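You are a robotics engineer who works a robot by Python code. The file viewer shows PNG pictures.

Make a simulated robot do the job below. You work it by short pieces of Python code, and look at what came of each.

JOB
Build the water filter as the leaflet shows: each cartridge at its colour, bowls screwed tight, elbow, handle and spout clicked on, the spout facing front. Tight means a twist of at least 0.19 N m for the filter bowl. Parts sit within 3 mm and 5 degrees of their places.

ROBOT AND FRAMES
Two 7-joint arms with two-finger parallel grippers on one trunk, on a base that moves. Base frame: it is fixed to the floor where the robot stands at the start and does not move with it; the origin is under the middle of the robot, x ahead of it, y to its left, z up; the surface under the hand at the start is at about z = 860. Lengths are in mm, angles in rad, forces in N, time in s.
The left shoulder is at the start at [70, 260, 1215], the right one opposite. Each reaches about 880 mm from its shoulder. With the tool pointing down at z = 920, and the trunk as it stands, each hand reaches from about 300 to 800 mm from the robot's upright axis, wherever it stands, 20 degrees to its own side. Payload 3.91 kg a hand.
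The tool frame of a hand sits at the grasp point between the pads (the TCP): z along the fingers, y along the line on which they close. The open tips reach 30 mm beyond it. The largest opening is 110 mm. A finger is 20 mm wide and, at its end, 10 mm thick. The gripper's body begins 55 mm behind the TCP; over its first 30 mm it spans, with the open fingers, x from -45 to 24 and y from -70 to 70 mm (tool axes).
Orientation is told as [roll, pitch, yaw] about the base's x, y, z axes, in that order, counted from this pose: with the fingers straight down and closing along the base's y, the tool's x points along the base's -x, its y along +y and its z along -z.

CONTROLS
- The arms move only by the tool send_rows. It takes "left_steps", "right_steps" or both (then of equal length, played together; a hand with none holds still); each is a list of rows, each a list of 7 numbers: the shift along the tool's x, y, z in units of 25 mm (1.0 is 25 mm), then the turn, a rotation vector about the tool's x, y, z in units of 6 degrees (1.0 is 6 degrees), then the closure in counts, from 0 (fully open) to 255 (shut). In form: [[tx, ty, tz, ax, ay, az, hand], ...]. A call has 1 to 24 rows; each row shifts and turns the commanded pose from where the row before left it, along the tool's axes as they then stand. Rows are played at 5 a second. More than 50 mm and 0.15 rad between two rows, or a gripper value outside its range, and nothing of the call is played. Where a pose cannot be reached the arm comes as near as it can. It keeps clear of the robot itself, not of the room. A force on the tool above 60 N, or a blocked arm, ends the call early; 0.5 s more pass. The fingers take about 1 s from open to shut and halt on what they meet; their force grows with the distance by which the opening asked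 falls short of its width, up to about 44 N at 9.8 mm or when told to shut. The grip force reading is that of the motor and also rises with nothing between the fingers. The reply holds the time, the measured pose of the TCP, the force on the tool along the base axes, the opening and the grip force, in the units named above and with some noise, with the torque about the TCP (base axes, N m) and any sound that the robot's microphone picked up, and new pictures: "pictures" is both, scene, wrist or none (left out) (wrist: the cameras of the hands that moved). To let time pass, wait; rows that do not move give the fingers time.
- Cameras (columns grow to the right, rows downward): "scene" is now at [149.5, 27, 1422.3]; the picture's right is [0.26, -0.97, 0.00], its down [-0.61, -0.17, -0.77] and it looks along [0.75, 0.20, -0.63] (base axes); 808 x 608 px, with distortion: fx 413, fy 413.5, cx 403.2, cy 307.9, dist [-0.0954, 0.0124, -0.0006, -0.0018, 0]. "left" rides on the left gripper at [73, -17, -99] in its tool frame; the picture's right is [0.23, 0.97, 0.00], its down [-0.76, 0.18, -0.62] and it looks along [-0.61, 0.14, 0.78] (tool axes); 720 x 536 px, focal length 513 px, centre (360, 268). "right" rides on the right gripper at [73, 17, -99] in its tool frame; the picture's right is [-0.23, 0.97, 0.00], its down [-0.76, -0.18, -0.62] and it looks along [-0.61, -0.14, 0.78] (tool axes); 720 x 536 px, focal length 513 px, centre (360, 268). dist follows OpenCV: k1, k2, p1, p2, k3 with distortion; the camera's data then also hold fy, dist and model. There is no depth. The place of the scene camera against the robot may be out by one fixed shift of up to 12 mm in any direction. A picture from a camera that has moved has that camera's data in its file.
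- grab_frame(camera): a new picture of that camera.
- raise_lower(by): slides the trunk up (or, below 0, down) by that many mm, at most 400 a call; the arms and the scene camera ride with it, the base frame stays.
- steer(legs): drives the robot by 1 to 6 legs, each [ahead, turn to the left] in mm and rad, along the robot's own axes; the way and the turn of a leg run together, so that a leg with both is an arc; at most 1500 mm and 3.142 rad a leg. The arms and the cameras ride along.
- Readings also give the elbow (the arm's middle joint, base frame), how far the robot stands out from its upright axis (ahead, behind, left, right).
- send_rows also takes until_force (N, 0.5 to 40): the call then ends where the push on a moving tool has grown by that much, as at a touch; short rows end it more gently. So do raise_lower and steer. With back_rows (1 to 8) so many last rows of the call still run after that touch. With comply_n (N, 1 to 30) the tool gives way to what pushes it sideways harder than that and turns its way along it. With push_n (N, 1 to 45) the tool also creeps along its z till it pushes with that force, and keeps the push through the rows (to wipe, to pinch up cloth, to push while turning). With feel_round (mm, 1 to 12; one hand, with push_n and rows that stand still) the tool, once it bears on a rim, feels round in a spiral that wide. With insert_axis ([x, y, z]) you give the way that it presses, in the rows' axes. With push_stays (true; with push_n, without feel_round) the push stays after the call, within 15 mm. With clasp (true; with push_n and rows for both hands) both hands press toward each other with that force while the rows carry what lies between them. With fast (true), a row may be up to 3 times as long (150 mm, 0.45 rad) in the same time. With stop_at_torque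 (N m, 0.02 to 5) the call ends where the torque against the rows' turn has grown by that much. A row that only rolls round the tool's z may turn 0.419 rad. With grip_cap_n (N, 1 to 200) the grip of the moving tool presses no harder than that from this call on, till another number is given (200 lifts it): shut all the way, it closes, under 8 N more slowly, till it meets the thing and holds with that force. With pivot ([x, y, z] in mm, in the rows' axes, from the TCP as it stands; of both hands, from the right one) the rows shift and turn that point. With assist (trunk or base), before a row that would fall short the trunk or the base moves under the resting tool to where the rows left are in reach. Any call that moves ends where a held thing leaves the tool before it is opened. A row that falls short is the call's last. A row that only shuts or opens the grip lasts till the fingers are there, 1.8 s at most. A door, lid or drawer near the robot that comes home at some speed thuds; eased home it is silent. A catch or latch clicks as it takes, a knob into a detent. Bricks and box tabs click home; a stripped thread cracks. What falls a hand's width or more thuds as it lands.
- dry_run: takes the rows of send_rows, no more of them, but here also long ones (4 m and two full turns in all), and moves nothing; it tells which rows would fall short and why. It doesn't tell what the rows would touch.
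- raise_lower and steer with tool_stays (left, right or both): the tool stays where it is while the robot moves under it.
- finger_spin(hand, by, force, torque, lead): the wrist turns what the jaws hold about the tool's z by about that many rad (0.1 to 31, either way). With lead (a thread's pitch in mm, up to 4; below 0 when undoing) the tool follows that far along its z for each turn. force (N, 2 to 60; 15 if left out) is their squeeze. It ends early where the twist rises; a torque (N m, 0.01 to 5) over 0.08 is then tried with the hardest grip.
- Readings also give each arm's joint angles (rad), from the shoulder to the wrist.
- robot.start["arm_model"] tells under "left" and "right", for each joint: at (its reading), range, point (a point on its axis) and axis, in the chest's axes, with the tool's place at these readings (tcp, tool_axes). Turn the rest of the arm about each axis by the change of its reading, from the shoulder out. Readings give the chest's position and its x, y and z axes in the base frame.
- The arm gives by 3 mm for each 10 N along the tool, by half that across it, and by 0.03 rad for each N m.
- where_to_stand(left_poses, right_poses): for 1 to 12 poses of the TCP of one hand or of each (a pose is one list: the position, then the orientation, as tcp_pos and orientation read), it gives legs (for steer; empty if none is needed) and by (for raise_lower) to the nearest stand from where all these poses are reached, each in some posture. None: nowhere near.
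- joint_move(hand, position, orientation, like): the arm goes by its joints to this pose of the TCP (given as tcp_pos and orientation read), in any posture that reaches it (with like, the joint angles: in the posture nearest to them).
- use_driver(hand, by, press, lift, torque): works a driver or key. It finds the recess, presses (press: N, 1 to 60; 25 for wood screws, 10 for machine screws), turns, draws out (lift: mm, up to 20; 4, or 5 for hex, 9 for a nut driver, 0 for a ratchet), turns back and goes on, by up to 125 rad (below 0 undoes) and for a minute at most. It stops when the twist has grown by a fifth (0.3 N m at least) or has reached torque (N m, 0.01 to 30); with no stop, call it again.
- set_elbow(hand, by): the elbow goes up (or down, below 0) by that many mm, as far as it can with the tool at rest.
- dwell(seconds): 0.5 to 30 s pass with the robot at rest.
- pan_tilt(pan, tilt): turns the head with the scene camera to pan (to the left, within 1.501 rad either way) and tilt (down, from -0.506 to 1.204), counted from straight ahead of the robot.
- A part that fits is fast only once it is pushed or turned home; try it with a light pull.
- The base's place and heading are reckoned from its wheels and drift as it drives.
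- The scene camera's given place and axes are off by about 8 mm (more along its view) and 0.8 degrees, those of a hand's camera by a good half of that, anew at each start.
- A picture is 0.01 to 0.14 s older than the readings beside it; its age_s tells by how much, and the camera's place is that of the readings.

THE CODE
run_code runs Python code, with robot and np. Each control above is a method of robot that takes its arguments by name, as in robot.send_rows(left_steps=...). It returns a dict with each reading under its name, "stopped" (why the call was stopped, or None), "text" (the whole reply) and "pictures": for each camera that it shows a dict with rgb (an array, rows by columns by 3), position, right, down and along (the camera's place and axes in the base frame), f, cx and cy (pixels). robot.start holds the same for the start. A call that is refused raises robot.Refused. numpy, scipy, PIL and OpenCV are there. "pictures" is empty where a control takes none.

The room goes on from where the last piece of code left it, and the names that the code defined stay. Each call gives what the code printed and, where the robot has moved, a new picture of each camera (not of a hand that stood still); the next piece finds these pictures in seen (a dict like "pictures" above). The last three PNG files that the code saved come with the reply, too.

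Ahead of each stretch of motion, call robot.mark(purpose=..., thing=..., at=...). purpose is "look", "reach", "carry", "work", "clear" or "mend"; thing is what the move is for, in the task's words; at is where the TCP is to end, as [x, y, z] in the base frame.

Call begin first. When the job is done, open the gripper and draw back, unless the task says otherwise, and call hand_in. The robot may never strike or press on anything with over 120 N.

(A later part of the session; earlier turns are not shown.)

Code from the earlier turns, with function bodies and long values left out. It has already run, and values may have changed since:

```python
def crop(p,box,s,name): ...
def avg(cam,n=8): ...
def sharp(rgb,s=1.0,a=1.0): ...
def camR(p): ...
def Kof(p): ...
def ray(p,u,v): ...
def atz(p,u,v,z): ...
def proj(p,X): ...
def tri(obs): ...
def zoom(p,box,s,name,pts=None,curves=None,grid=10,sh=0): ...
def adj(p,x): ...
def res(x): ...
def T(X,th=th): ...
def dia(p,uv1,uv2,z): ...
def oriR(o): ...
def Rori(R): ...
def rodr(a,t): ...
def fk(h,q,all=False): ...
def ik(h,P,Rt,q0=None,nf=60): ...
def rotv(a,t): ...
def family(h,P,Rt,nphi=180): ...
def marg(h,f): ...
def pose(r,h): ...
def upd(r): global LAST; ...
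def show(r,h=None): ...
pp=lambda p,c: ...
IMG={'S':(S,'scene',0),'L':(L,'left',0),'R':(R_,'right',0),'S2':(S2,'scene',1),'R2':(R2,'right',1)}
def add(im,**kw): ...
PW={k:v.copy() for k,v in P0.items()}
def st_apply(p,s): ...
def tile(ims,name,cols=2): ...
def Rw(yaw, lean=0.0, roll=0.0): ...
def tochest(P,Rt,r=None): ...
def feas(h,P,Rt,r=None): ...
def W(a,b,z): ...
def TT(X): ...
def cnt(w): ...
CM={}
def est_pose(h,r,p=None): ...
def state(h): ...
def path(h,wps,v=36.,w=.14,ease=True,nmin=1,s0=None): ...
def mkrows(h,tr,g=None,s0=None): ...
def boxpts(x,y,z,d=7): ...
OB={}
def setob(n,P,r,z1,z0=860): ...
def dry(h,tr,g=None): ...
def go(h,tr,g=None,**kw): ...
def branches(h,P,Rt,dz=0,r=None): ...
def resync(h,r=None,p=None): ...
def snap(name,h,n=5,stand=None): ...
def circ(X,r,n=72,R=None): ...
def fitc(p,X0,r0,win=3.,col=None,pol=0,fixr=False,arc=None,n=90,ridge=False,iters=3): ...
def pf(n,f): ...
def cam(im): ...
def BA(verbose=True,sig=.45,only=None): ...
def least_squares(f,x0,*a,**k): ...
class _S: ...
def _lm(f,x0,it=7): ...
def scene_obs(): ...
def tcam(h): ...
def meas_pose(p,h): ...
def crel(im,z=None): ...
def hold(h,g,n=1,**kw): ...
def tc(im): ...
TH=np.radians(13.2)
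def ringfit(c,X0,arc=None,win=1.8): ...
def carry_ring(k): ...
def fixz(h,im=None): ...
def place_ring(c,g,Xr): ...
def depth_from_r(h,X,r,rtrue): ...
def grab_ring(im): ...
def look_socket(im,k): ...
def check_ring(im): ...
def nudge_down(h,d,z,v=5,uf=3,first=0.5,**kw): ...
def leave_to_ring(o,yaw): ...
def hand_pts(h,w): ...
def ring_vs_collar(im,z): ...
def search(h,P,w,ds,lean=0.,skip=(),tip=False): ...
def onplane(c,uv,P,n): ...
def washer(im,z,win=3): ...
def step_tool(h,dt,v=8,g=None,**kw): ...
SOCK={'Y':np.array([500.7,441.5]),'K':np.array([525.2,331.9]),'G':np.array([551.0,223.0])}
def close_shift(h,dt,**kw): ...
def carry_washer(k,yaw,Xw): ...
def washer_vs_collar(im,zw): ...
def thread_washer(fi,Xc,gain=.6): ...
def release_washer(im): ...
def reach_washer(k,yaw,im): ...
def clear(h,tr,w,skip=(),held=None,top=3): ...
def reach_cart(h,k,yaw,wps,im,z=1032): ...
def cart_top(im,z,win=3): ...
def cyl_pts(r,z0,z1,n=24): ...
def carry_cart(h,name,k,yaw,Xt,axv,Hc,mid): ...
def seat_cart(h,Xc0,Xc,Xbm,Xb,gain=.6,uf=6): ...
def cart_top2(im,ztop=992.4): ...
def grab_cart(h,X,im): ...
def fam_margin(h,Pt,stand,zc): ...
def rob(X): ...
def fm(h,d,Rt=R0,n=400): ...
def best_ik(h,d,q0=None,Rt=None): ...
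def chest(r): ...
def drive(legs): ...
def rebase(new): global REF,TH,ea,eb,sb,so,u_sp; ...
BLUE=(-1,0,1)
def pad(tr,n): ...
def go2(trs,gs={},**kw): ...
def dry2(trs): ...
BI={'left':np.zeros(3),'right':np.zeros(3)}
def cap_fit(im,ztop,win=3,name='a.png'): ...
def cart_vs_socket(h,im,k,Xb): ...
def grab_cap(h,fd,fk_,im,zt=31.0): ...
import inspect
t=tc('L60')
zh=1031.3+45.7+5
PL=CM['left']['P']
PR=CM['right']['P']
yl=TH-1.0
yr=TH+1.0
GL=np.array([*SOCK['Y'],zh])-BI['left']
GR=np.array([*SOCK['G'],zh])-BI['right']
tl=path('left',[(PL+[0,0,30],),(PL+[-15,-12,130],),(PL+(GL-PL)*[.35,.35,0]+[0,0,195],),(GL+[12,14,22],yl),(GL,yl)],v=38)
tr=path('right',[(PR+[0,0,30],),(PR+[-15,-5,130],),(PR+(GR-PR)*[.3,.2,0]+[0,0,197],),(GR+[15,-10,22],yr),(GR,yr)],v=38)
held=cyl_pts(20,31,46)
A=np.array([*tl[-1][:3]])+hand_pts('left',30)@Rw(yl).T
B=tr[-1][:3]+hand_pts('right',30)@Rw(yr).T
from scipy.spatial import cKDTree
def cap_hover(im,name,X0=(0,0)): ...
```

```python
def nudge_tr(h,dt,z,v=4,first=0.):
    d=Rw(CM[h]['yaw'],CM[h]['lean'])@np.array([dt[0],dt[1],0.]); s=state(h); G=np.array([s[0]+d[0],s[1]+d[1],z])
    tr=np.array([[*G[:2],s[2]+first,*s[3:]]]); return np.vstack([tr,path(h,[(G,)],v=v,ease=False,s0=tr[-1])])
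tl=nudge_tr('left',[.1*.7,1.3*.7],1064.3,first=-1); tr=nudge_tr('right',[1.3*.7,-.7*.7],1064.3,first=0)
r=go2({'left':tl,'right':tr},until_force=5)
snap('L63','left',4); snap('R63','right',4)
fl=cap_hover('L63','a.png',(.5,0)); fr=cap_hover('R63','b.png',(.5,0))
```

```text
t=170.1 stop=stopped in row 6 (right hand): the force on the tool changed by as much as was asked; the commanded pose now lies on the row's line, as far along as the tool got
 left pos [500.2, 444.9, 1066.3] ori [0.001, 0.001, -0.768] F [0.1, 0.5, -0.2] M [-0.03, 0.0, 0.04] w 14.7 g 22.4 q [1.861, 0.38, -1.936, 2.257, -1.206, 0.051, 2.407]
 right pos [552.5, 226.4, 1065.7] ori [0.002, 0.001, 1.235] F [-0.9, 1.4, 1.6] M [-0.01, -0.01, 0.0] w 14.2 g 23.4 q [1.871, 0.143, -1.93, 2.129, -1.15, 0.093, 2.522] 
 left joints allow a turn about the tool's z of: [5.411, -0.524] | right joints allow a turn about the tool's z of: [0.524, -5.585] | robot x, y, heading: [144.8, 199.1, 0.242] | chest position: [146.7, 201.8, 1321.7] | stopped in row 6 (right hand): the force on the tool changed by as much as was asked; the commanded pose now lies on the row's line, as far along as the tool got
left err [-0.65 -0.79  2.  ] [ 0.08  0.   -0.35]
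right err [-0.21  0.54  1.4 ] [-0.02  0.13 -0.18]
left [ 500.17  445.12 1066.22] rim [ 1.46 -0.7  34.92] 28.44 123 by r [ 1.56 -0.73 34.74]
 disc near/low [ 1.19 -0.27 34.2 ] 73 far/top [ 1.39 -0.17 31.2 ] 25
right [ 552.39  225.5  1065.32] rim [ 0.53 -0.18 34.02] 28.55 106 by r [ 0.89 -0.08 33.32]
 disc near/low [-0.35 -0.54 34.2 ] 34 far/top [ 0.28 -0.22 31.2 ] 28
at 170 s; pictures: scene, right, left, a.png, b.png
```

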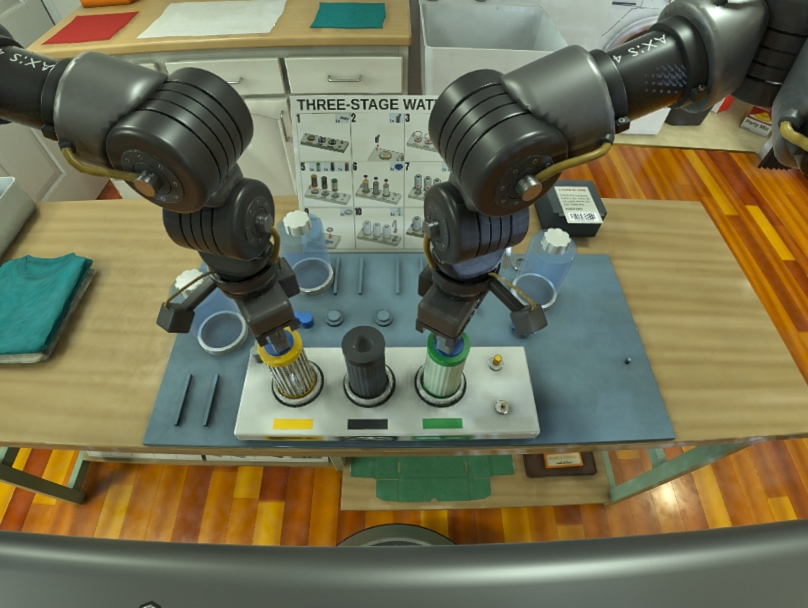

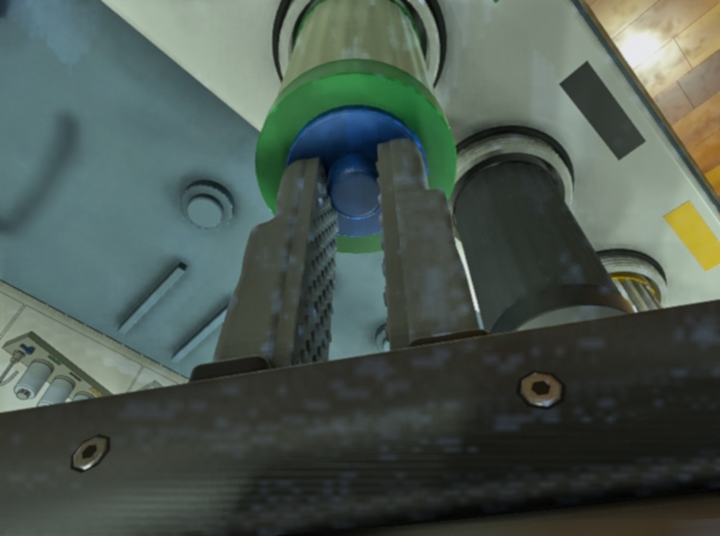

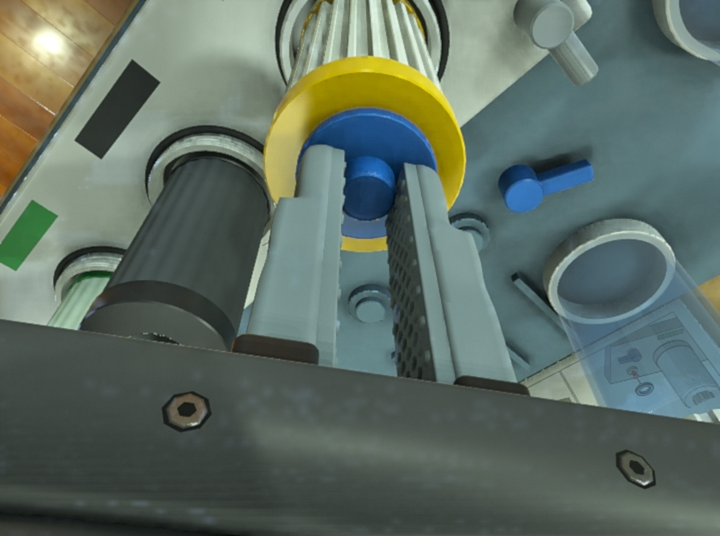

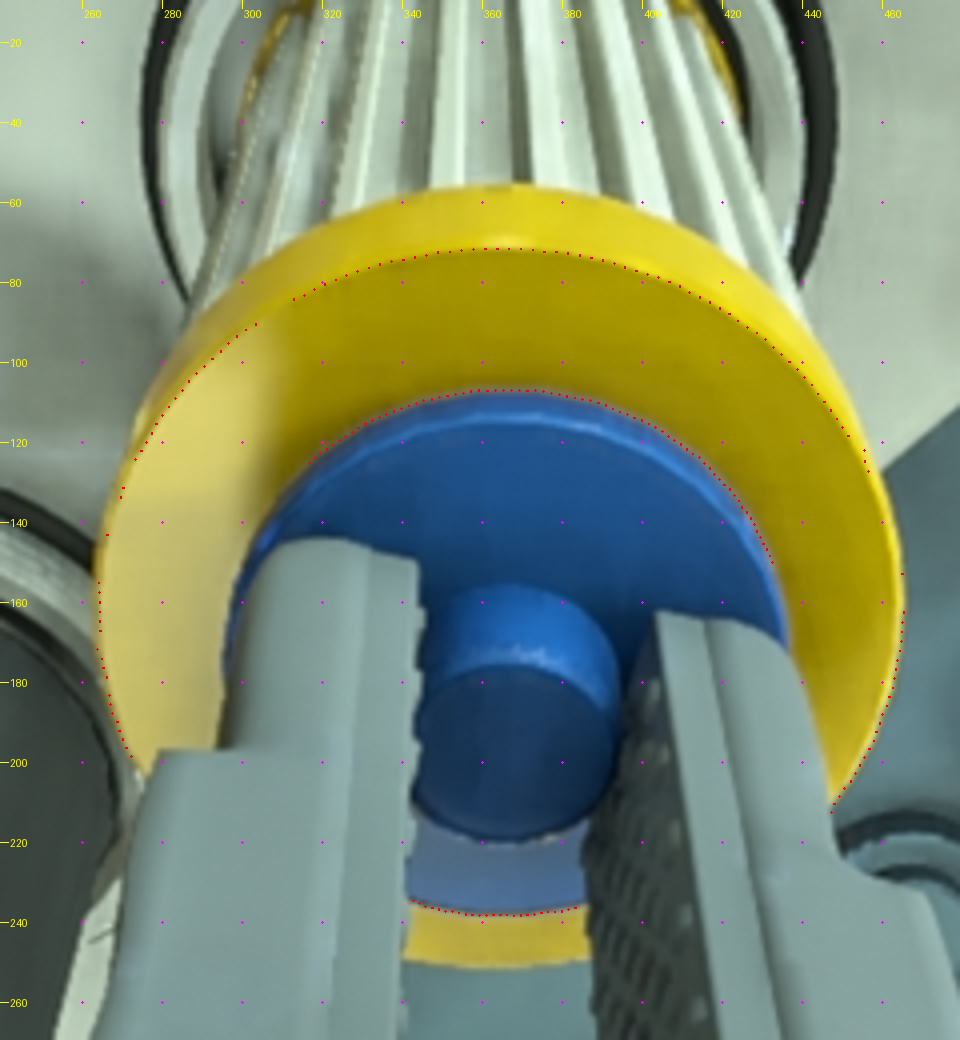

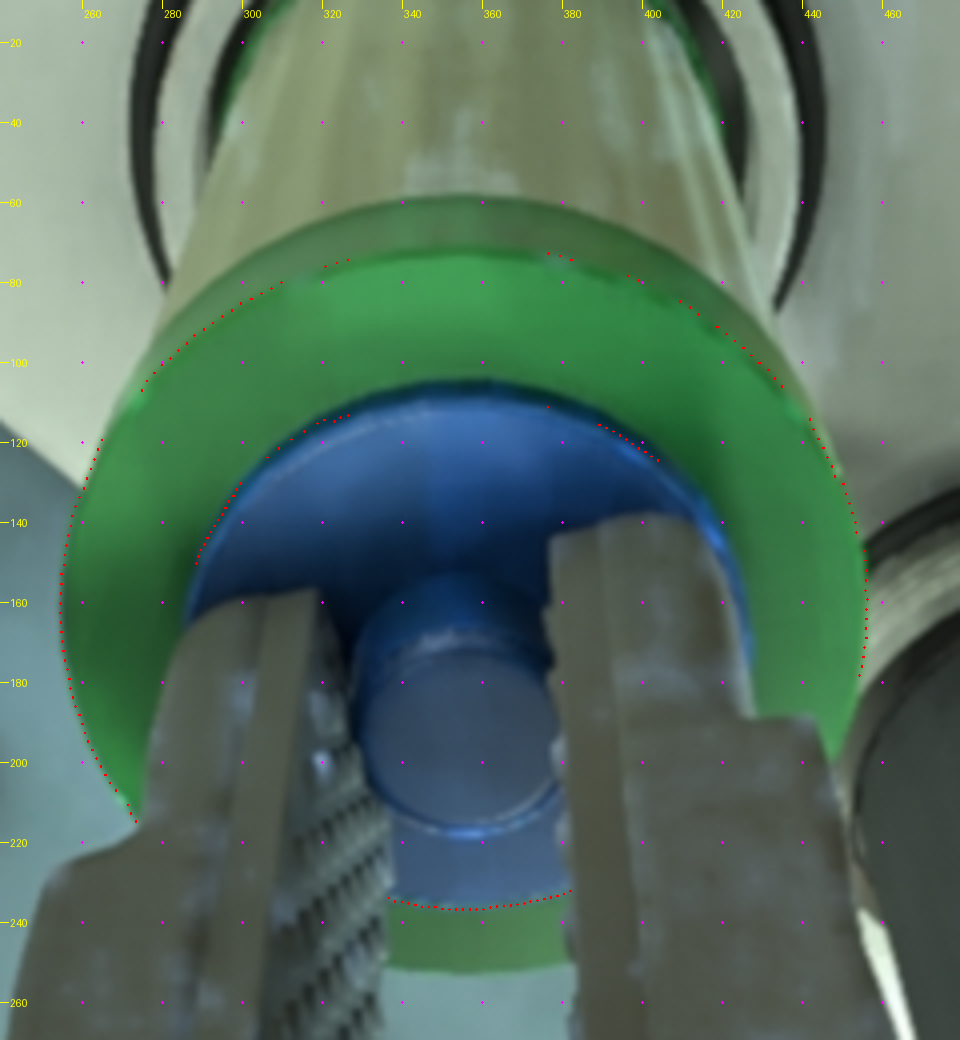

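```python
setob('capY',SOCK['Y'],20,1034.5); setob('capYk',SOCK['Y'],8,1042.5); setob('capG',SOCK['G'],20,1034.5); setob('capGk',SOCK['G'],8,1042.5)
print(PW['capA'])
for lean in (0,.15,.25,.35):
    print('lean',lean); search('right',[707.5,99,886.5],30,[-.4,-.2,0,.2,.4,.6],lean=lean,skip=('capA','capAk'),tip=True)
for k in ('bowlL','bowlM','bowlR'): print(k,PW[k],OB[k])
print('bowlL'); search('left',[*OB['bowlL'][:2],1043],60,[-1.4,-1,-.6,-.2,.2],skip=('bowlL','bowlLk'))
print('Y high'); search('left',[*SOCK['Y'],1230],40,[-1.4,-1,-.6,-.2]); search('left',[*SOCK['Y'],1085],40,[-1.4,-1,-.6,-.2,-3,-4,-5,-6])
```

```text
[707.5  99.  890.7]
lean 0
  d -0.4 [('spout7', -7), ('bowlR', -2)] (np.float64(0.03), array([ 1.3,  0.5, -1.6,  1.6, -1.4, -0.2,  3. ]))
  d -0.2 [('bowlR', -4), ('spout7', -4)] (np.float64(0.18), array([ 1.4,  0.5, -1.8,  1.6, -1.3, -0.2,  2.8]))
  d 0.0 [('bowlR', -7), ('spout6', 4)] (np.float64(0.31), array([ 1.5,  0.5, -1.9,  1.6, -1.2, -0.1,  2.7]))
  d 0.2 [('bowlR', -6), ('bowlRk', 7)] (np.float64(0.43), array([ 1.6,  0.5, -2.1,  1.6, -1. , -0. ,  2.5]))
  d 0.4 [('bowlR', -10), ('bowlRk', 5)] (np.float64(0.43), array([ 1.6,  0.5, -2.1,  1.6, -1. , -0. ,  2.3]))
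  d 0.6 [('bowlR', -18), ('bowlRk', 1)] (np.float64(0.42), array([ 1.6,  0.5, -2.1,  1.6, -1. , -0. ,  2.1]))
lean 0.15
  d -0.4 [('spout7', -2), ('spout6', 11)] (np.float64(0.08), array([ 1.7,  0.3, -2.5,  1.8, -0.7, -0.2, -2.9]))
  d -0.2 [('bowlR', 10), ('spout7', 10)] (np.float64(0.1), array([ 1.3,  0.6, -1.7,  1.7, -1.3, -0.4,  2.9]))
  d 0.0 [('bowlR', 6), ('spout7', 20)] (np.float64(0.28), array([ 1.4,  0.6, -1.9,  1.7, -1.1, -0.3,  2.7]))
  d 0.2 [('bowlR', 4), ('spout7', 17)] (np.float64(0.45), array([ 1.5,  0.5, -2.1,  1.8, -1. , -0.3,  2.5]))
  d 0.4 [('bowlR', 5), ('spout7', 18)] (np.float64(0.5), array([ 1.5,  0.6, -2.1,  1.8, -1. , -0.2,  2.3]))
  d 0.6 [('bowlR', -7), ('bowlRk', 14)] (np.float64(0.52), array([ 1.5,  0.6, -2. ,  1.7, -1. , -0.2,  2.1]))
lean 0.25
  d -0.4 [('spout7', 6), ('spout6', 19)] (np.float64(0.13), array([ 1.7,  0.3, -2.4,  1.8, -0.8, -0.3, -2.9]))
  d -0.2 [('spout7', 18), ('bowlR', 20)] (np.float64(0.12), array([ 0.2,  0. , -0.2,  1.9, -0. , -1.9,  0.4]))
  d 0.0 [('bowlR', 15), ('spout7', 24)] (np.float64(0.27), array([ 1.3,  0.6, -1.8,  1.8, -1.2, -0.5,  2.7]))
  d 0.2 [('bowlR', 12), ('spout7', 25)] (np.float64(0.46), array([ 1.4,  0.6, -2. ,  1.8, -1. , -0.4,  2.5]))
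  d 0.4 [('bowlR', 11), ('spout7', 27)] (np.float64(0.53), array([ 1.5,  0.6, -2. ,  1.8, -0.9, -0.4,  2.3]))
  d 0.6 [('bowlR', 1), ('bowlRk', 22)] (np.float64(0.57), array([ 1.5,  0.7, -2. ,  1.8, -0.9, -0.3,  2. ]))
lean 0.35
  d -0.4 [('spout7', 15), ('spout6', 27)] (np.float64(0.18), array([ 0.2,  0.2, -0.3,  1.9,  0. , -1.8,  0.7]))
  d -0.2 [('spout7', 27), ('bowlR', 30)] (np.float64(0.22), array([ 0.2,  0.1, -0.2,  1.9,  0. , -1.8,  0.4]))
  d 0.0 [('bowlR', 25), ('spout7', 31)] (np.float64(0.27), array([ 1.3,  0.6, -1.7,  1.9, -1.2, -0.6,  2.7]))
  d 0.2 [('bowlR', 21), ('sstub', 33)] (np.float64(0.5), array([ 1.4,  0.6, -1.9,  1.9, -1. , -0.6,  2.5]))
  d 0.4 [('bowlR', 18), ('sstub', 34)] (np.float64(0.59), array([ 1.4,  0.7, -1.9,  1.9, -0.9, -0.5,  2.2]))
  d 0.6 [('bowlR', 10), ('bowlRk', 31)] (np.float64(0.62), array([ 1.4,  0.7, -1.9,  1.9, -0.8, -0.4,  2. ]))
bowlL [ 571.69  622.25 1029.07] (np.float64(571.6854780863993), np.float64(622.2541564403313), 43, 860, 1012)
bowlM [ 731.96  512.39 1027.53] (np.float64(731.9575295925797), np.float64(512.3887092885345), 43, 860, 1012)
bowlR [ 793.33   82.99 1028.53] (np.float64(793.3328715058713), np.float64(82.98807162857253), 43, 860, 1012)
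bowlL
  d -1.4 [('barb', 99), ('elbow', 104)] (np.float64(0.31), array([ 1.9,  0.6, -2.3,  1.9, -1.1,  0.2,  1.3]))
  d -1.0 [('barb', 93), ('elbow', 100)] (np.float64(0.32), array([ 1.9,  0.7, -2.1,  1.8, -1.1,  0.1,  1.7]))
  d -0.6 [('barb', 92), ('elbow', 100)] (np.float64(0.32), array([ 1.9,  0.7, -2.2,  1.8, -1.1,  0.1,  2.1]))
  d -0.2 [('barb', 92), ('elbow', 100)] (np.float64(0.33), array([ 1.9,  0.7, -2.2,  1.8, -1.1,  0.1,  2.5]))
  d 0.2 [('barb', 95), ('elbow', 107)] (np.float64(0.13), array([ 1.8,  0.7, -2. ,  1.8, -1.2,  0.1,  2.9]))
Y high
  d -1.4 [('capYk', 158), ('capY', 166)] (np.float64(0.28), array([ 2.4,  0.4, -2. ,  2.2, -1.1,  0.5,  2. ]))
  d -1.0 [('capYk', 158), ('capY', 166)] (np.float64(0.28), array([ 2.4,  0.4, -2. ,  2.2, -1. ,  0.5,  2.4]))
  d -0.6 [('capYk', 158), ('capY', 166)] (np.float64(0.2), array([ 2.4,  0.4, -2. ,  2.2, -1. ,  0.5,  2.8]))
  d -0.2 [('capYk', 158), ('capY', 166)] None
  d -1.4 [('capYk', 17), ('capY', 21)] (np.float64(0.23), array([ 1.9,  0.4, -1.9,  2.3, -1.2,  0.1,  2. ]))
  d -1.0 [('capYk', 17), ('capY', 21)] (np.float64(0.24), array([ 1.9,  0.4, -1.9,  2.3, -1.2,  0.1,  2.4]))
  d -0.6 [('capYk', 17), ('capY', 21)] (np.float64(0.18), array([ 2. ,  0.4, -2. ,  2.3, -1.1,  0.1,  2.8]))
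  d -0.2 [('capYk', 17), ('capY', 21)] None
  d -3.0 [('capYk', 17), ('capY', 21)] (np.float64(0.12), array([ 2.2,  0.2, -2.5,  2.3, -0.6,  0.1,  0.4]))
  d -4.0 [('capYk', 17), ('capY', 21)] (np.float64(0.24), array([ 2.1,  0.3, -2.3,  2.3, -0.8,  0.1, -0.6]))
  d -5.0 [('capYk', 17), ('capY', 21)] (np.float64(0.24), array([ 2. ,  0.3, -2.1,  2.3, -1. ,  0.1, -1.6]))
  d -6.0 [('capYk', 17), ('capY', 21)] (np.float64(0.24), array([ 1.9,  0.4, -2. ,  2.3, -1.2,  0.1, -2.6]))
at 170 s; pictures: none, as the robot has not moved
```

```python
for h in ('left','right'): fixz(h)
yA=TH+.2; lA=.28; RA=Rw(yA,lA)
knobA=np.array([707.5,99,886.0])      # point of the knob axis that the finger-tip line is to cross
GA=knobA-RA@np.array([2.,0,30.])       # TCP at the grasp
HA=GA-RA[:,2]*8+[0,0,14]
PR=CM['right']['P']; PL=CM['left']['P']
tr=path('right',[(PR+[0,0,22],),(PR+[35,-55,25],TH+.75,.1),(HA+[-22,-14,90],yA,lA),(HA,yA,lA)],v=34)
tr=np.vstack([[state('right')]*2,tr])
HL=np.array([*OB['bowlL'][:2],1066])-BI['left']
tl=path('left',[(PL+[0,0,22],),(HL+[-10,-20,18],TH-1.0),(HL,TH-1.0)],v=30)
tl=np.vstack([[state('left')]*2,tl])
print(len(tr),clear('right',tr[3:],32,top=6)); print(len(tl),clear('left',tl[3:],60,top=4)); print(clear('right',[np.array([*GA,yA,lA])],30,top=5))
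print(dry2({'left':tl,'right':tr}))
```

```text
z now 1066.3072577872217
z now 1065.127647940871
14 [('bowlR', (16, 10)), ('capGk', (17, 0)), ('capAk', (18, 10)), ('capA', (21, 10)), ('capG', (24, 0)), ('cartG', (27, 0))]
12 [('bowlLk', (10, 8)), ('capYk', (15, 1)), ('capY', (23, 1)), ('bowlL', (24, 8))]
[('capA', (0, 0)), ('capAk', (7, 0)), ('bowlR', (14, 0)), ('spout7', (26, 0)), ('bowlRk', (35, 0))]
every row is in reach
at 170 s; pictures: scene
```

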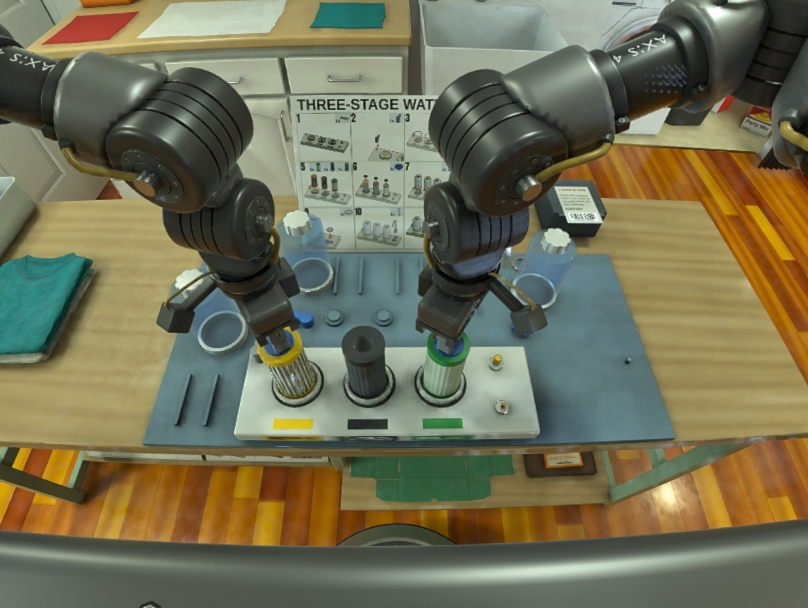

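```python
robot.mark(purpose='clear',thing='blue caps',at=[float(x) for x in CM['right']['P']])
r=go2({'left':tl[:1],'right':tr[:1]},{'left':cnt(32),'right':cnt(32)})
robot.mark(purpose='reach',thing='blue cap',at=[float(x) for x in GA])
gl=np.linspace(cnt(32),cnt(62),len(tl)-2)
r=go2({'left':tl[2:],'right':tr[2:]},{'left':gl,'right':cnt(32)})
snap('L64','left',4); snap('R64','right',4); snap('S64','scene',4)
c=crel('R64')
fd=fitc(c,[707.5,99,882.7],20,win=3,col=BLUE,pol=-1,n=180,arc=[(np.degrees(yA)-100,np.degrees(yA)+100)]); fk_=fitc(c,[*fd['X'][:2],890.4],7.7,win=1.2)
print('disc',fd['X'],fd['r'],fd['inl'],'knob',fk_['X'],fk_['r'],fk_['inl'],'zb',c['zb'],CM['right'])
zoom(c,(240,30,480,270),4,'a.png',curves=[fd['E'],fk_['E']],grid=20)
```

```text
t=170.7 stop=None
 left pos [500.4, 445.0, 1066.2] ori [0.001, 0.001, -0.768] F [0.3, 0.3, 0.2] M [0.01, 0.0, 0.01] w 31.8 g 0.0 q [1.861, 0.38, -1.937, 2.257, -1.206, 0.051, 2.405]
 right pos [552.9, 226.2, 1064.7] ori [0.002, 0.001, 1.235] F [0.3, 0.1, 0.3] M [-0.01, 0.01, -0.02] w 32.6 g 0.1 q [1.871, 0.145, -1.932, 2.129, -1.15, 0.091, 2.52] 
 left joints allow a turn about the tool's z of: [5.411, -0.524] | right joints allow a turn about the tool's z of: [0.524, -5.585] | robot x, y, heading: [144.8, 199.1, 0.242] | chest position: [146.7, 201.7, 1321.7]
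left err [-0.45 -0.69 -0.11] [ 0.08  0.   -0.35]
right err [ 0.19  0.34 -0.43] [-0.02  0.13 -0.18]
t=173.6 stop=None
 left pos [572.3, 621.0, 1065.7] ori [-0.005, 0.0, -0.764] F [0.1, 0.3, -0.1] M [0.01, -0.01, 0.02] w 61.7 g 0.1 q [1.899, 0.695, -2.077, 1.85, -1.222, 0.166, 1.691]
 right pos [699.8, 93.3, 936.5] ori [0.002, -0.279, 0.435] F [-0.7, 0.0, -0.2] M [-0.01, 0.01, -0.02] w 32.6 g 0.0 q [1.592, 0.593, -2.11, 1.922, -0.92, -0.403, 2.613] 
 left joints allow a turn about the tool's z of: [4.712, -1.222] | right joints allow a turn about the tool's z of: [0.349, -5.76] | robot x, y, heading: [144.8, 199.1, 0.242] | chest position: [146.3, 203.0, 1320.5]
left err [ 0.11 -1.25 -0.3 ] [-0.21  0.2  -0.12]
right err [ 0.07 -2.06 -0.57] [ 0.08  0.1  -0.14]
disc [708.04 101.09 882.7 ] 19.82634231706042 92 knob [708.65 101.19 890.4 ] 7.634175023551995 57 zb -0.31788750416751554 {'P': array([699.73,  95.36, 937.07]), 'yaw': np.float64(0.4380615652511893), 'lean': np.float64(0.28), 'g': np.float64(180.8181818181818)}
at 174 s; pictures: scene, right, left, a.png
```

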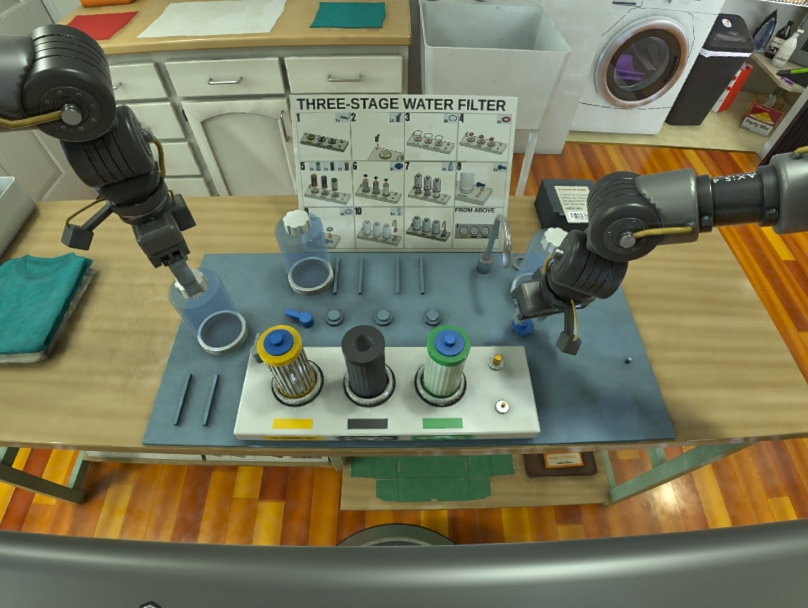

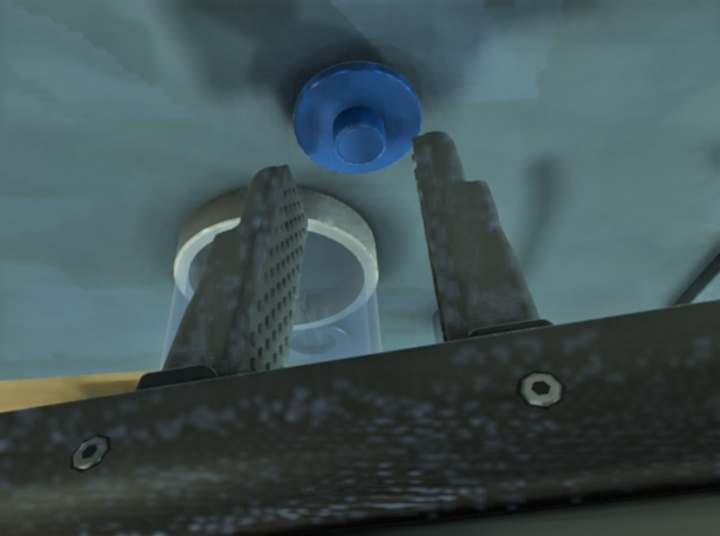

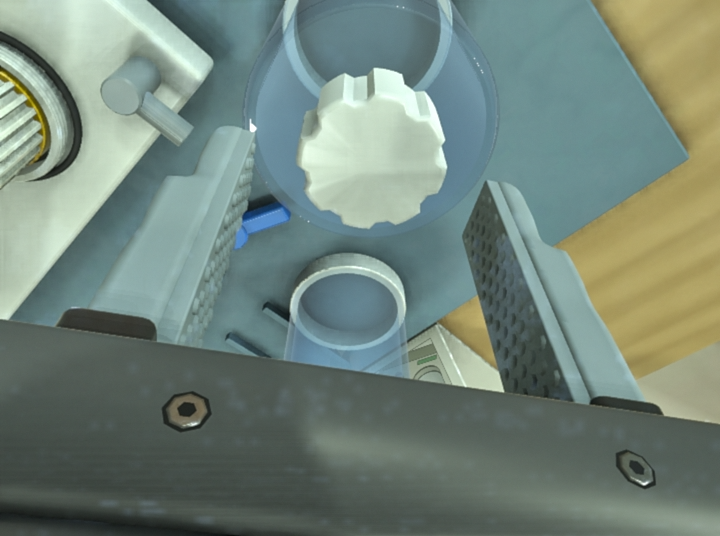

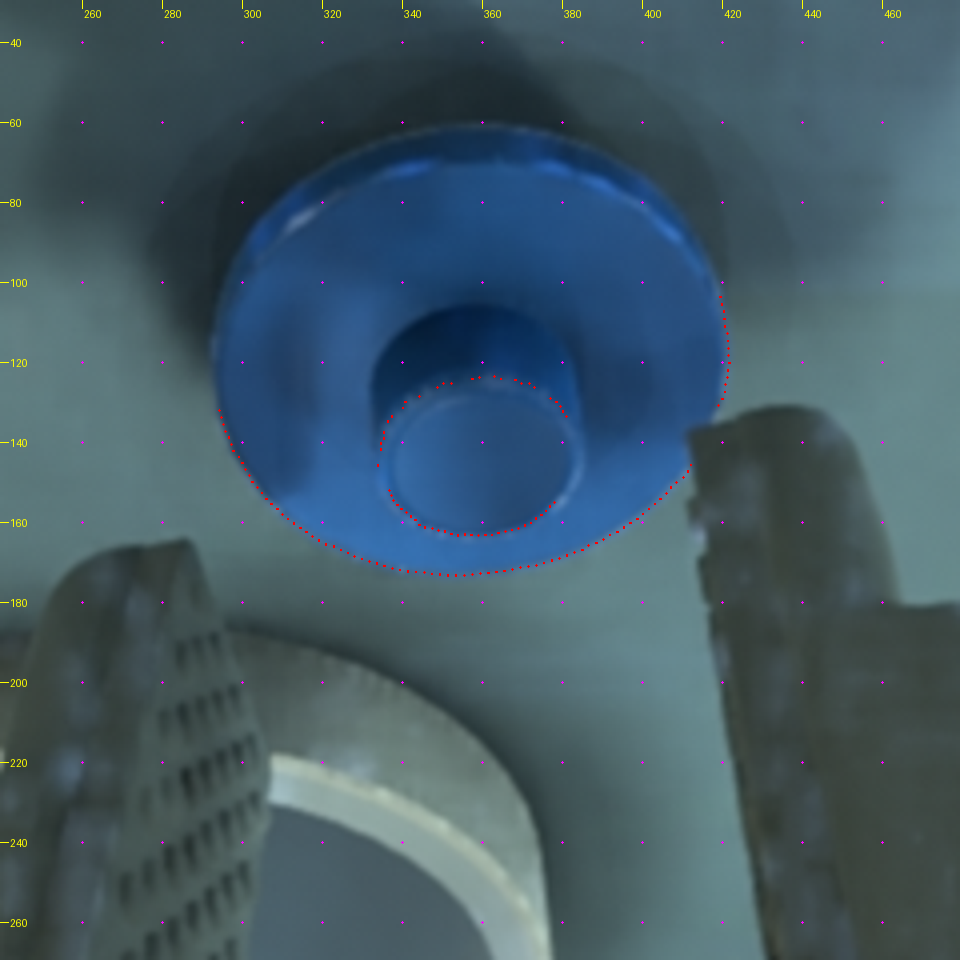

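```python
kA=np.array([708.5,100.4,886.0]); GA=kA-RA@np.array([2.,0,30.])
r=go('right',path('right',[(GA,)],v=9),cnt(28))
snap('R65','right',3); c=crel('R65')
fk_=fitc(c,[*kA[:2],890.4],7.7,win=1.8); Xt=c['Rt'].T@(fk_['X']-c['tcp'])
print('knob',fk_['X'],fk_['r'],fk_['inl'],'tool',Xt,'zb',c['zb'])
zoom(c,(240,60,480,270),4,'a.png',curves=[fk_['E'],proj(c,circ([*fk_['X'][:2],882.7],20))],grid=20)
if fk_['inl']>35 and abs(Xt[1])<2 and abs(r['right_force'][2])<3:
    r=close_shift('right',[0,Xt[1]*.5,0],grip_cap_n=25)
    snap('R66','right',4); c=crel('R66'); zoom(c,(240,60,480,270),4,'b.png',curves=[proj(c,circ([*fk_['X'][:2],890.7],8)),proj(c,circ([*fk_['X'][:2],882.7],20))],grid=20); print(c['tcp'])
```

```text
t=175.1 stop=None
 right pos [702.0, 96.3, 914.8] ori [0.0, -0.281, 0.436] F [0.2, 0.0, -0.6] M [0.02, -0.03, 0.01] w 28.6 g 0.0 q [1.539, 0.581, -2.112, 1.869, -0.885, -0.419, 2.569] 
 right joints allow a turn about the tool's z of: [0.524, -5.585] | robot x, y, heading: [144.8, 199.1, 0.242] | chest position: [146.2, 203.2, 1320.4]
 cmd [702.73  97.7  915.38] err [-0.73 -1.4  -0.58] [ 0.02 -0.05 -0.12]
knob [708.25 100.61 890.4 ] 7.895808417079833 48 tool [ 0.82  0.28 25.36] zb -0.38595191873776
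t=176.5 stop=None
 right pos [701.6, 96.5, 915.1] ori [0.002, -0.281, 0.436] F [0.1, 1.0, -0.1] M [-0.04, -0.01, 0.01] w 14.7 g 23.0 q [1.539, 0.581, -2.11, 1.871, -0.887, -0.421, 2.571] 
 right joints allow a turn about the tool's z of: [0.524, -5.585] | robot x, y, heading: [144.8, 199.1, 0.242] | chest position: [146.1, 203.2, 1320.4]
 cmd [702.67  97.82 915.38] err [-1.07 -1.32 -0.28] [ 0.12 -0.01 -0.09]
[702.67  97.82 915.38]
at 177 s; pictures: scene, right, a.png, b.png
```

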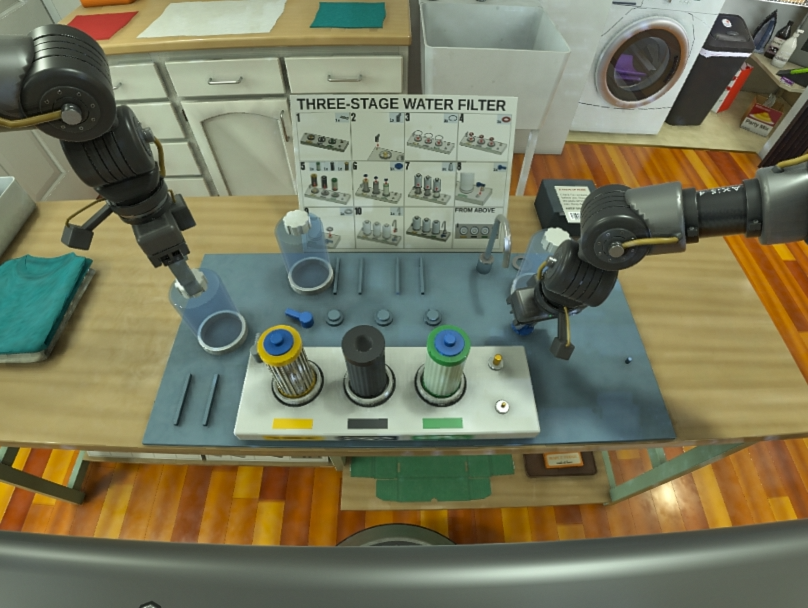

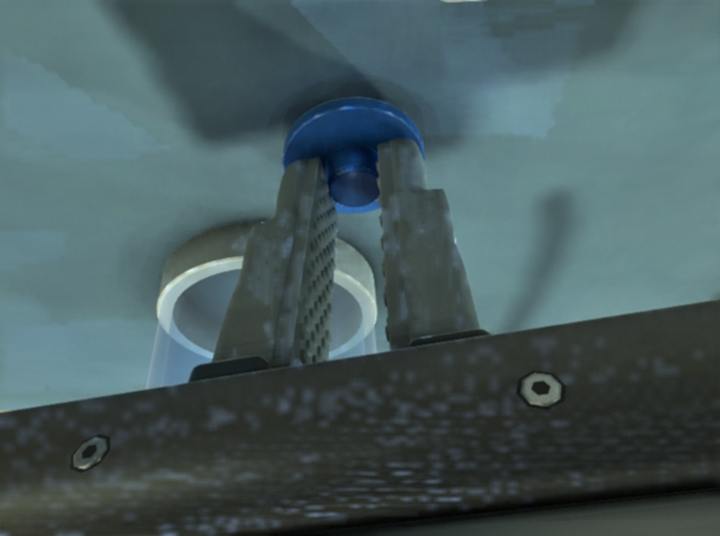

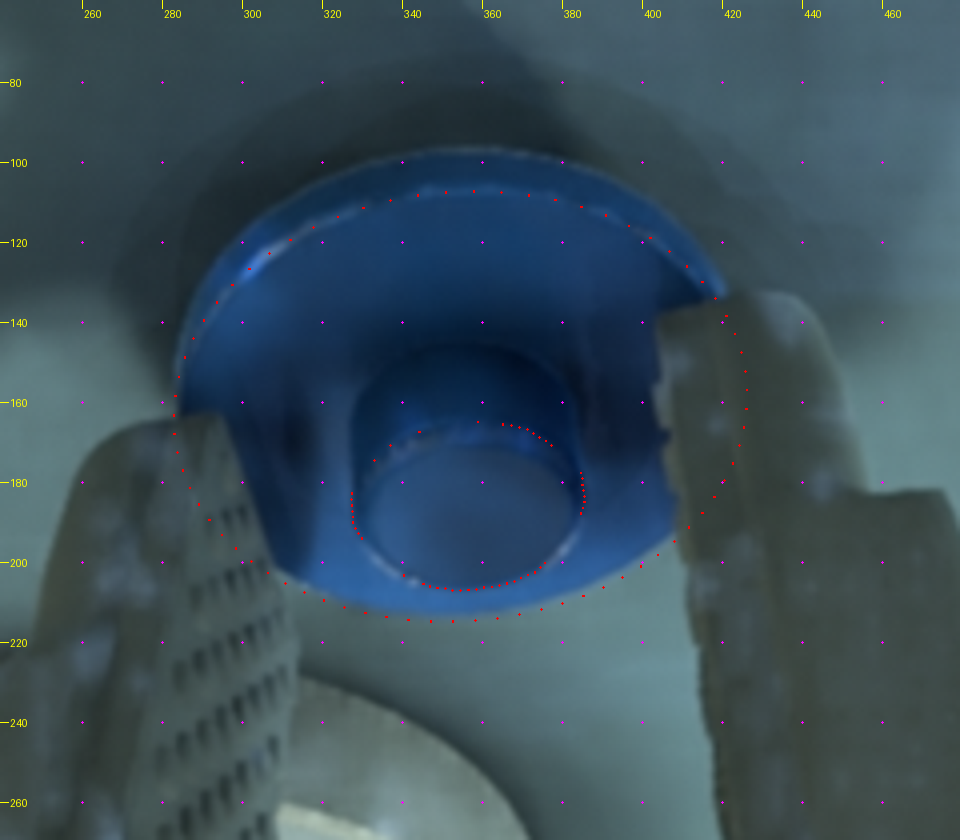

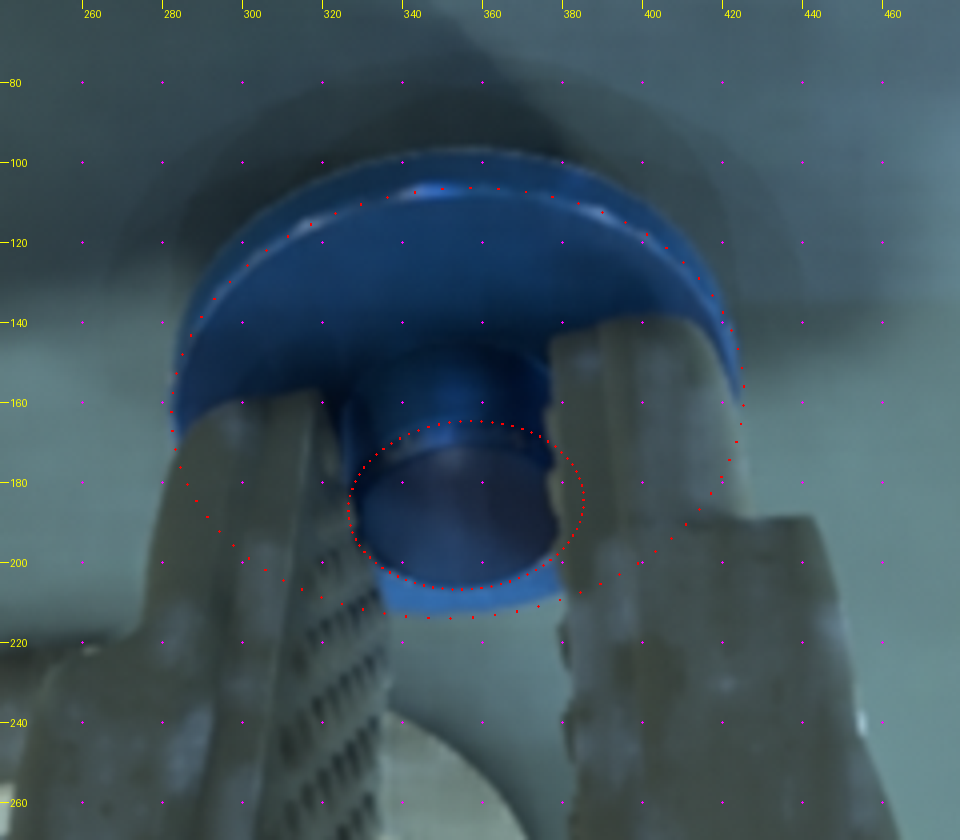

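```python
c=crel('R66'); capT=c['Rt'].T@(np.array([708.2,100.55,868.3])-c['tcp']); print(capT)
for k in ['capA','capAk']: OB.pop(k,None)
for d in (.8,1.,1.2,1.4):
    R_=Rw(TH+d,lA); G=np.array([*SOCK['K'],1036.3])-R_@capT; o=feas('right',G,R_); print(d,G,None if o is None else (o[1].round(2),o[0].round(2)))
yK=TH+1.1; RK=Rw(yK,lA); GK=np.array([*SOCK['K'],1036.5])-RK@capT-np.array([-.6,0,0])
PR=CM['right']['P']
tr=path('right',[(PR+[-2,-1,25],),(PR+[-30,0,115],yA+.1,lA),(np.array([605,175,1110]),TH+.75,lA),(GK+[8,-22,20],yK,lA),(GK,yK,lA)],v=36)
held=(cyl_pts(20,0,15)@RA)+capT
print(len(tr),clear('right',tr,15,held=held,top=6)); print(dry('right',tr))
```

```text
[ 7.12  0.03 46.95]
0.8 [ 522.02  330.28 1083.39] (np.float64(0.13), array([ 1.75, -0.02, -1.69,  2.1 , -1.31, -0.18,  2.88]))
1.0 [ 523.14  329.77 1083.39] (np.float64(0.35), array([ 1.86,  0.  , -1.83,  2.1 , -1.07, -0.12,  2.65]))
1.2 [ 524.33  329.5  1083.39] (np.float64(0.41), array([ 1.83,  0.04, -1.81,  2.08, -1.05, -0.09,  2.4 ]))
1.4 [ 525.55  329.46 1083.39] (np.float64(0.45), array([ 1.89,  0.05, -1.9 ,  2.06, -0.91, -0.02,  2.17]))
14 [('cartK', (5, 13)), ('bowlR', (14, 0)), ('capGk', (19, 9)), ('spout7', (26, 0)), ('capG', (27, 9)), ('cartG', (28, 10))]
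every row is in reach
at 177 s; pictures: scene
```

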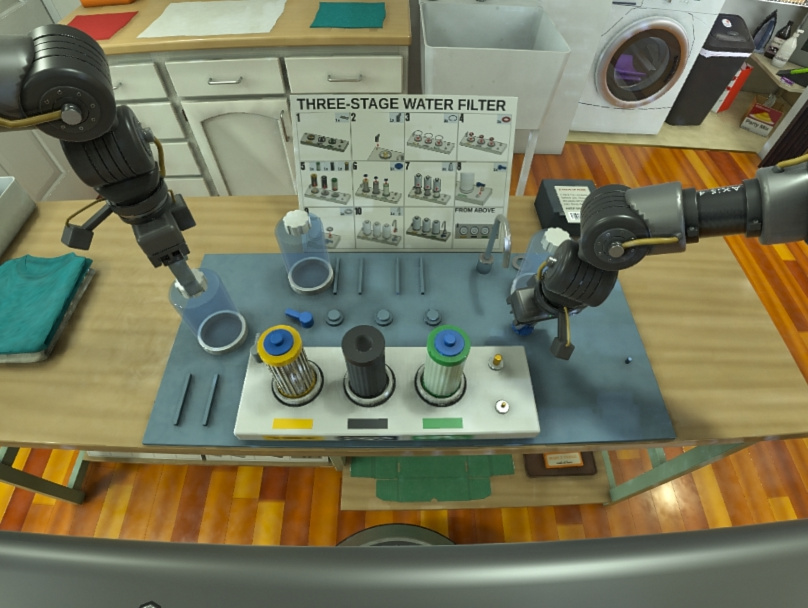

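```python
robot.mark(purpose='carry',thing='blue cap',at=[float(x) for x in GK-[0,0,16]])
r=go('right',tr)
snap('R67','right',5); c=crel('R67')
def capK(im):
    c=crel(im); a0=np.degrees(yK)+180
    B=c['tcp']+c['Rt']@capT
    fo=fitc(c,[*B[:2],1031.3],28.4,win=3,arc=[(a0-115,a0+115)],n=240)
    print('cap bottom',B,'rim',fo['X'],fo['r'],fo['inl'],'zb',c['zb'])
    zoom(dict(c,rgb=np.clip(c['rgb']*1.6,0,255).astype('uint8')),(230,10,480,270),4,'a.png',curves=[fo['E'],proj(c,circ(B+[0,0,14.4],20))],grid=20); return B,fo
B,fo=capK('R67')
```

```text
t=180.5 stop=None
 right pos [525.5, 329.2, 1083.2] ori [-0.001, -0.278, 1.335] F [-0.2, 0.6, -0.6] M [-0.03, -0.02, -0.01] w 14.7 g 23.0 q [1.859, 0.019, -1.838, 2.093, -1.047, -0.106, 2.531] 
 right joints allow a turn about the tool's z of: [0.524, -5.585] | robot x, y, heading: [144.8, 199.1, 0.242] | chest position: [146.1, 203.4, 1321.0]
 cmd [ 524.33  329.61 1083.59] err [ 1.17 -0.41 -0.39] [-0.12 -0.03 -0.19]
cap bottom [ 525.77  335.43 1036.17] rim [ 524.39  336.32 1031.3 ] 28.454873905428286 92 zb -0.3138406846869657
at 181 s; pictures: scene, right, a.png
```

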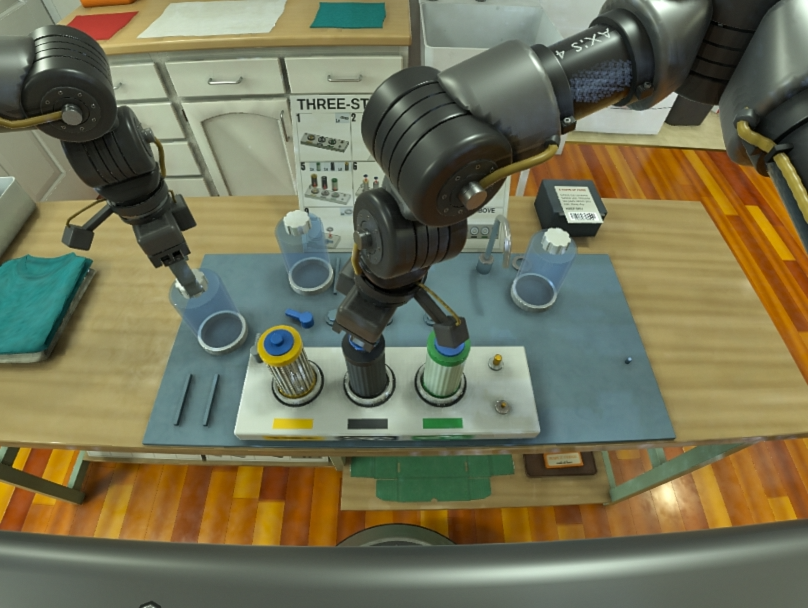

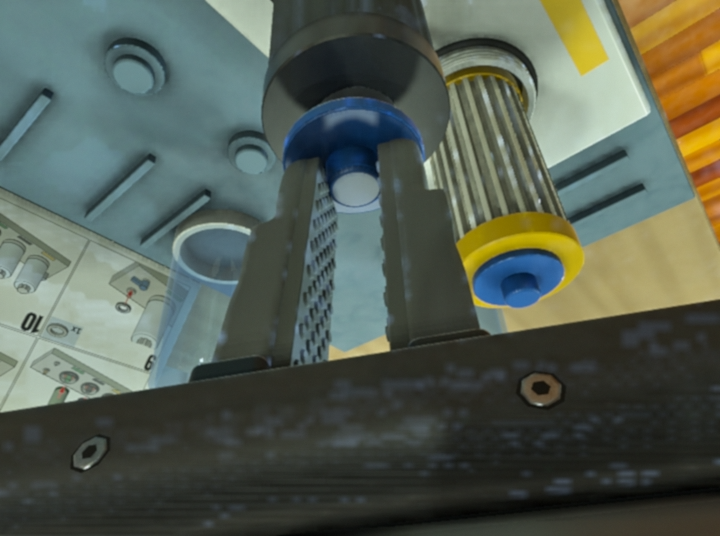

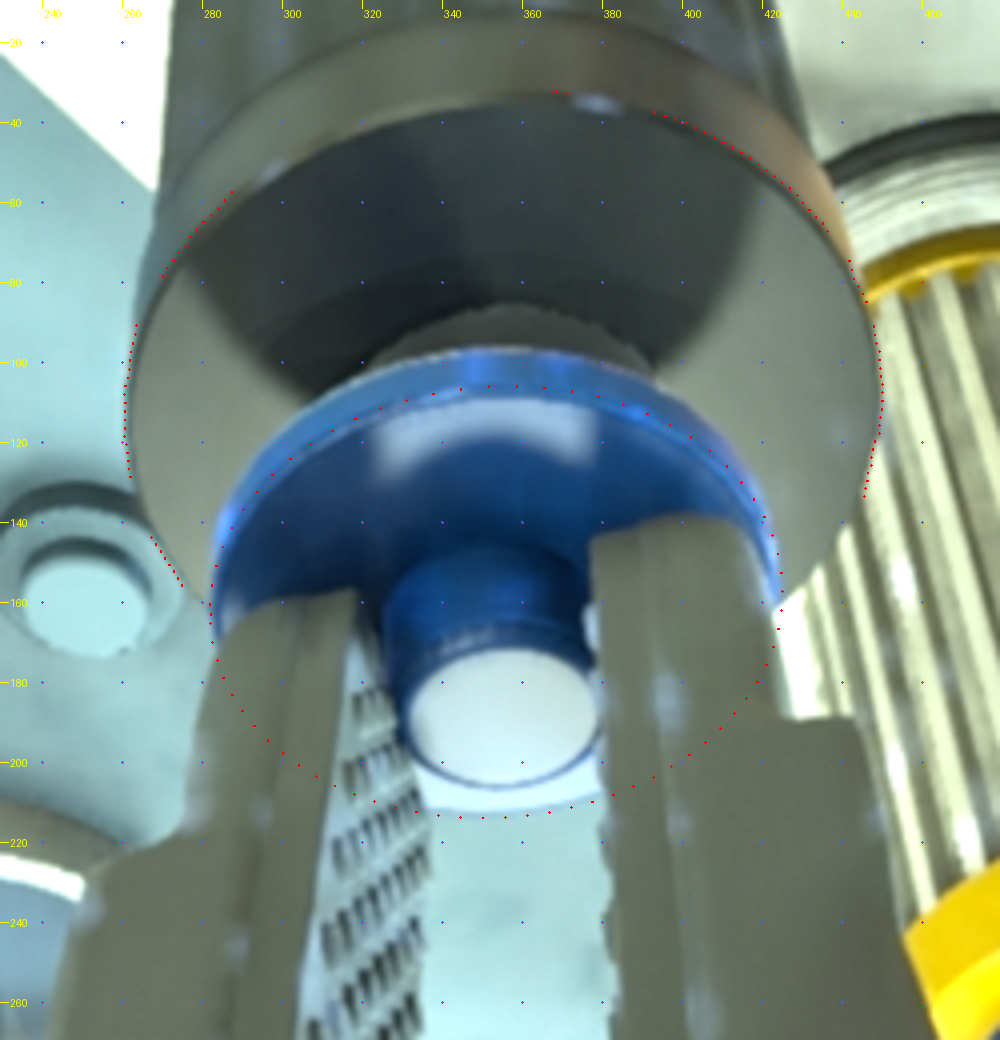

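```python
r=nudge_down('right',[-.75,.6],CM['right']['P'][2]-18.0,v=4,uf=5,first=-.5)
snap('R68','right',4); B,fo=capK('R68')
```

```text
t=182.5 stop=stopped in row 6 (right hand): the force on the tool changed by as much as was asked; the commanded pose now lies on the row's line, as far along as the tool got
 right pos [522.5, 331.0, 1066.2] ori [-0.001, -0.278, 1.335] F [-0.7, -0.2, 0.6] M [-0.03, 0.02, 0.01] w 14.6 g 23.4 q [1.82, 0.009, -1.859, 2.079, -1.042, -0.145, 2.517] 
 right joints allow a turn about the tool's z of: [0.524, -5.585] | robot x, y, heading: [144.8, 199.1, 0.242] | chest position: [146.2, 203.3, 1321.0] | stopped in row 6 (right hand): the force on the tool changed by as much as was asked; the commanded pose now lies on the row's line, as far along as the tool got
 cmd [ 523.58  330.21 1065.59] err [-1.08  0.79  0.61] [-0.12 -0.03 -0.19]
z now 1066.1909234816058
cap bottom [ 525.02  336.04 1019.24] rim [ 524.62  336.13 1031.3 ] 28.440098787485322 83 zb 0.15335431068797334
at 183 s; pictures: scene, right, a.png
```

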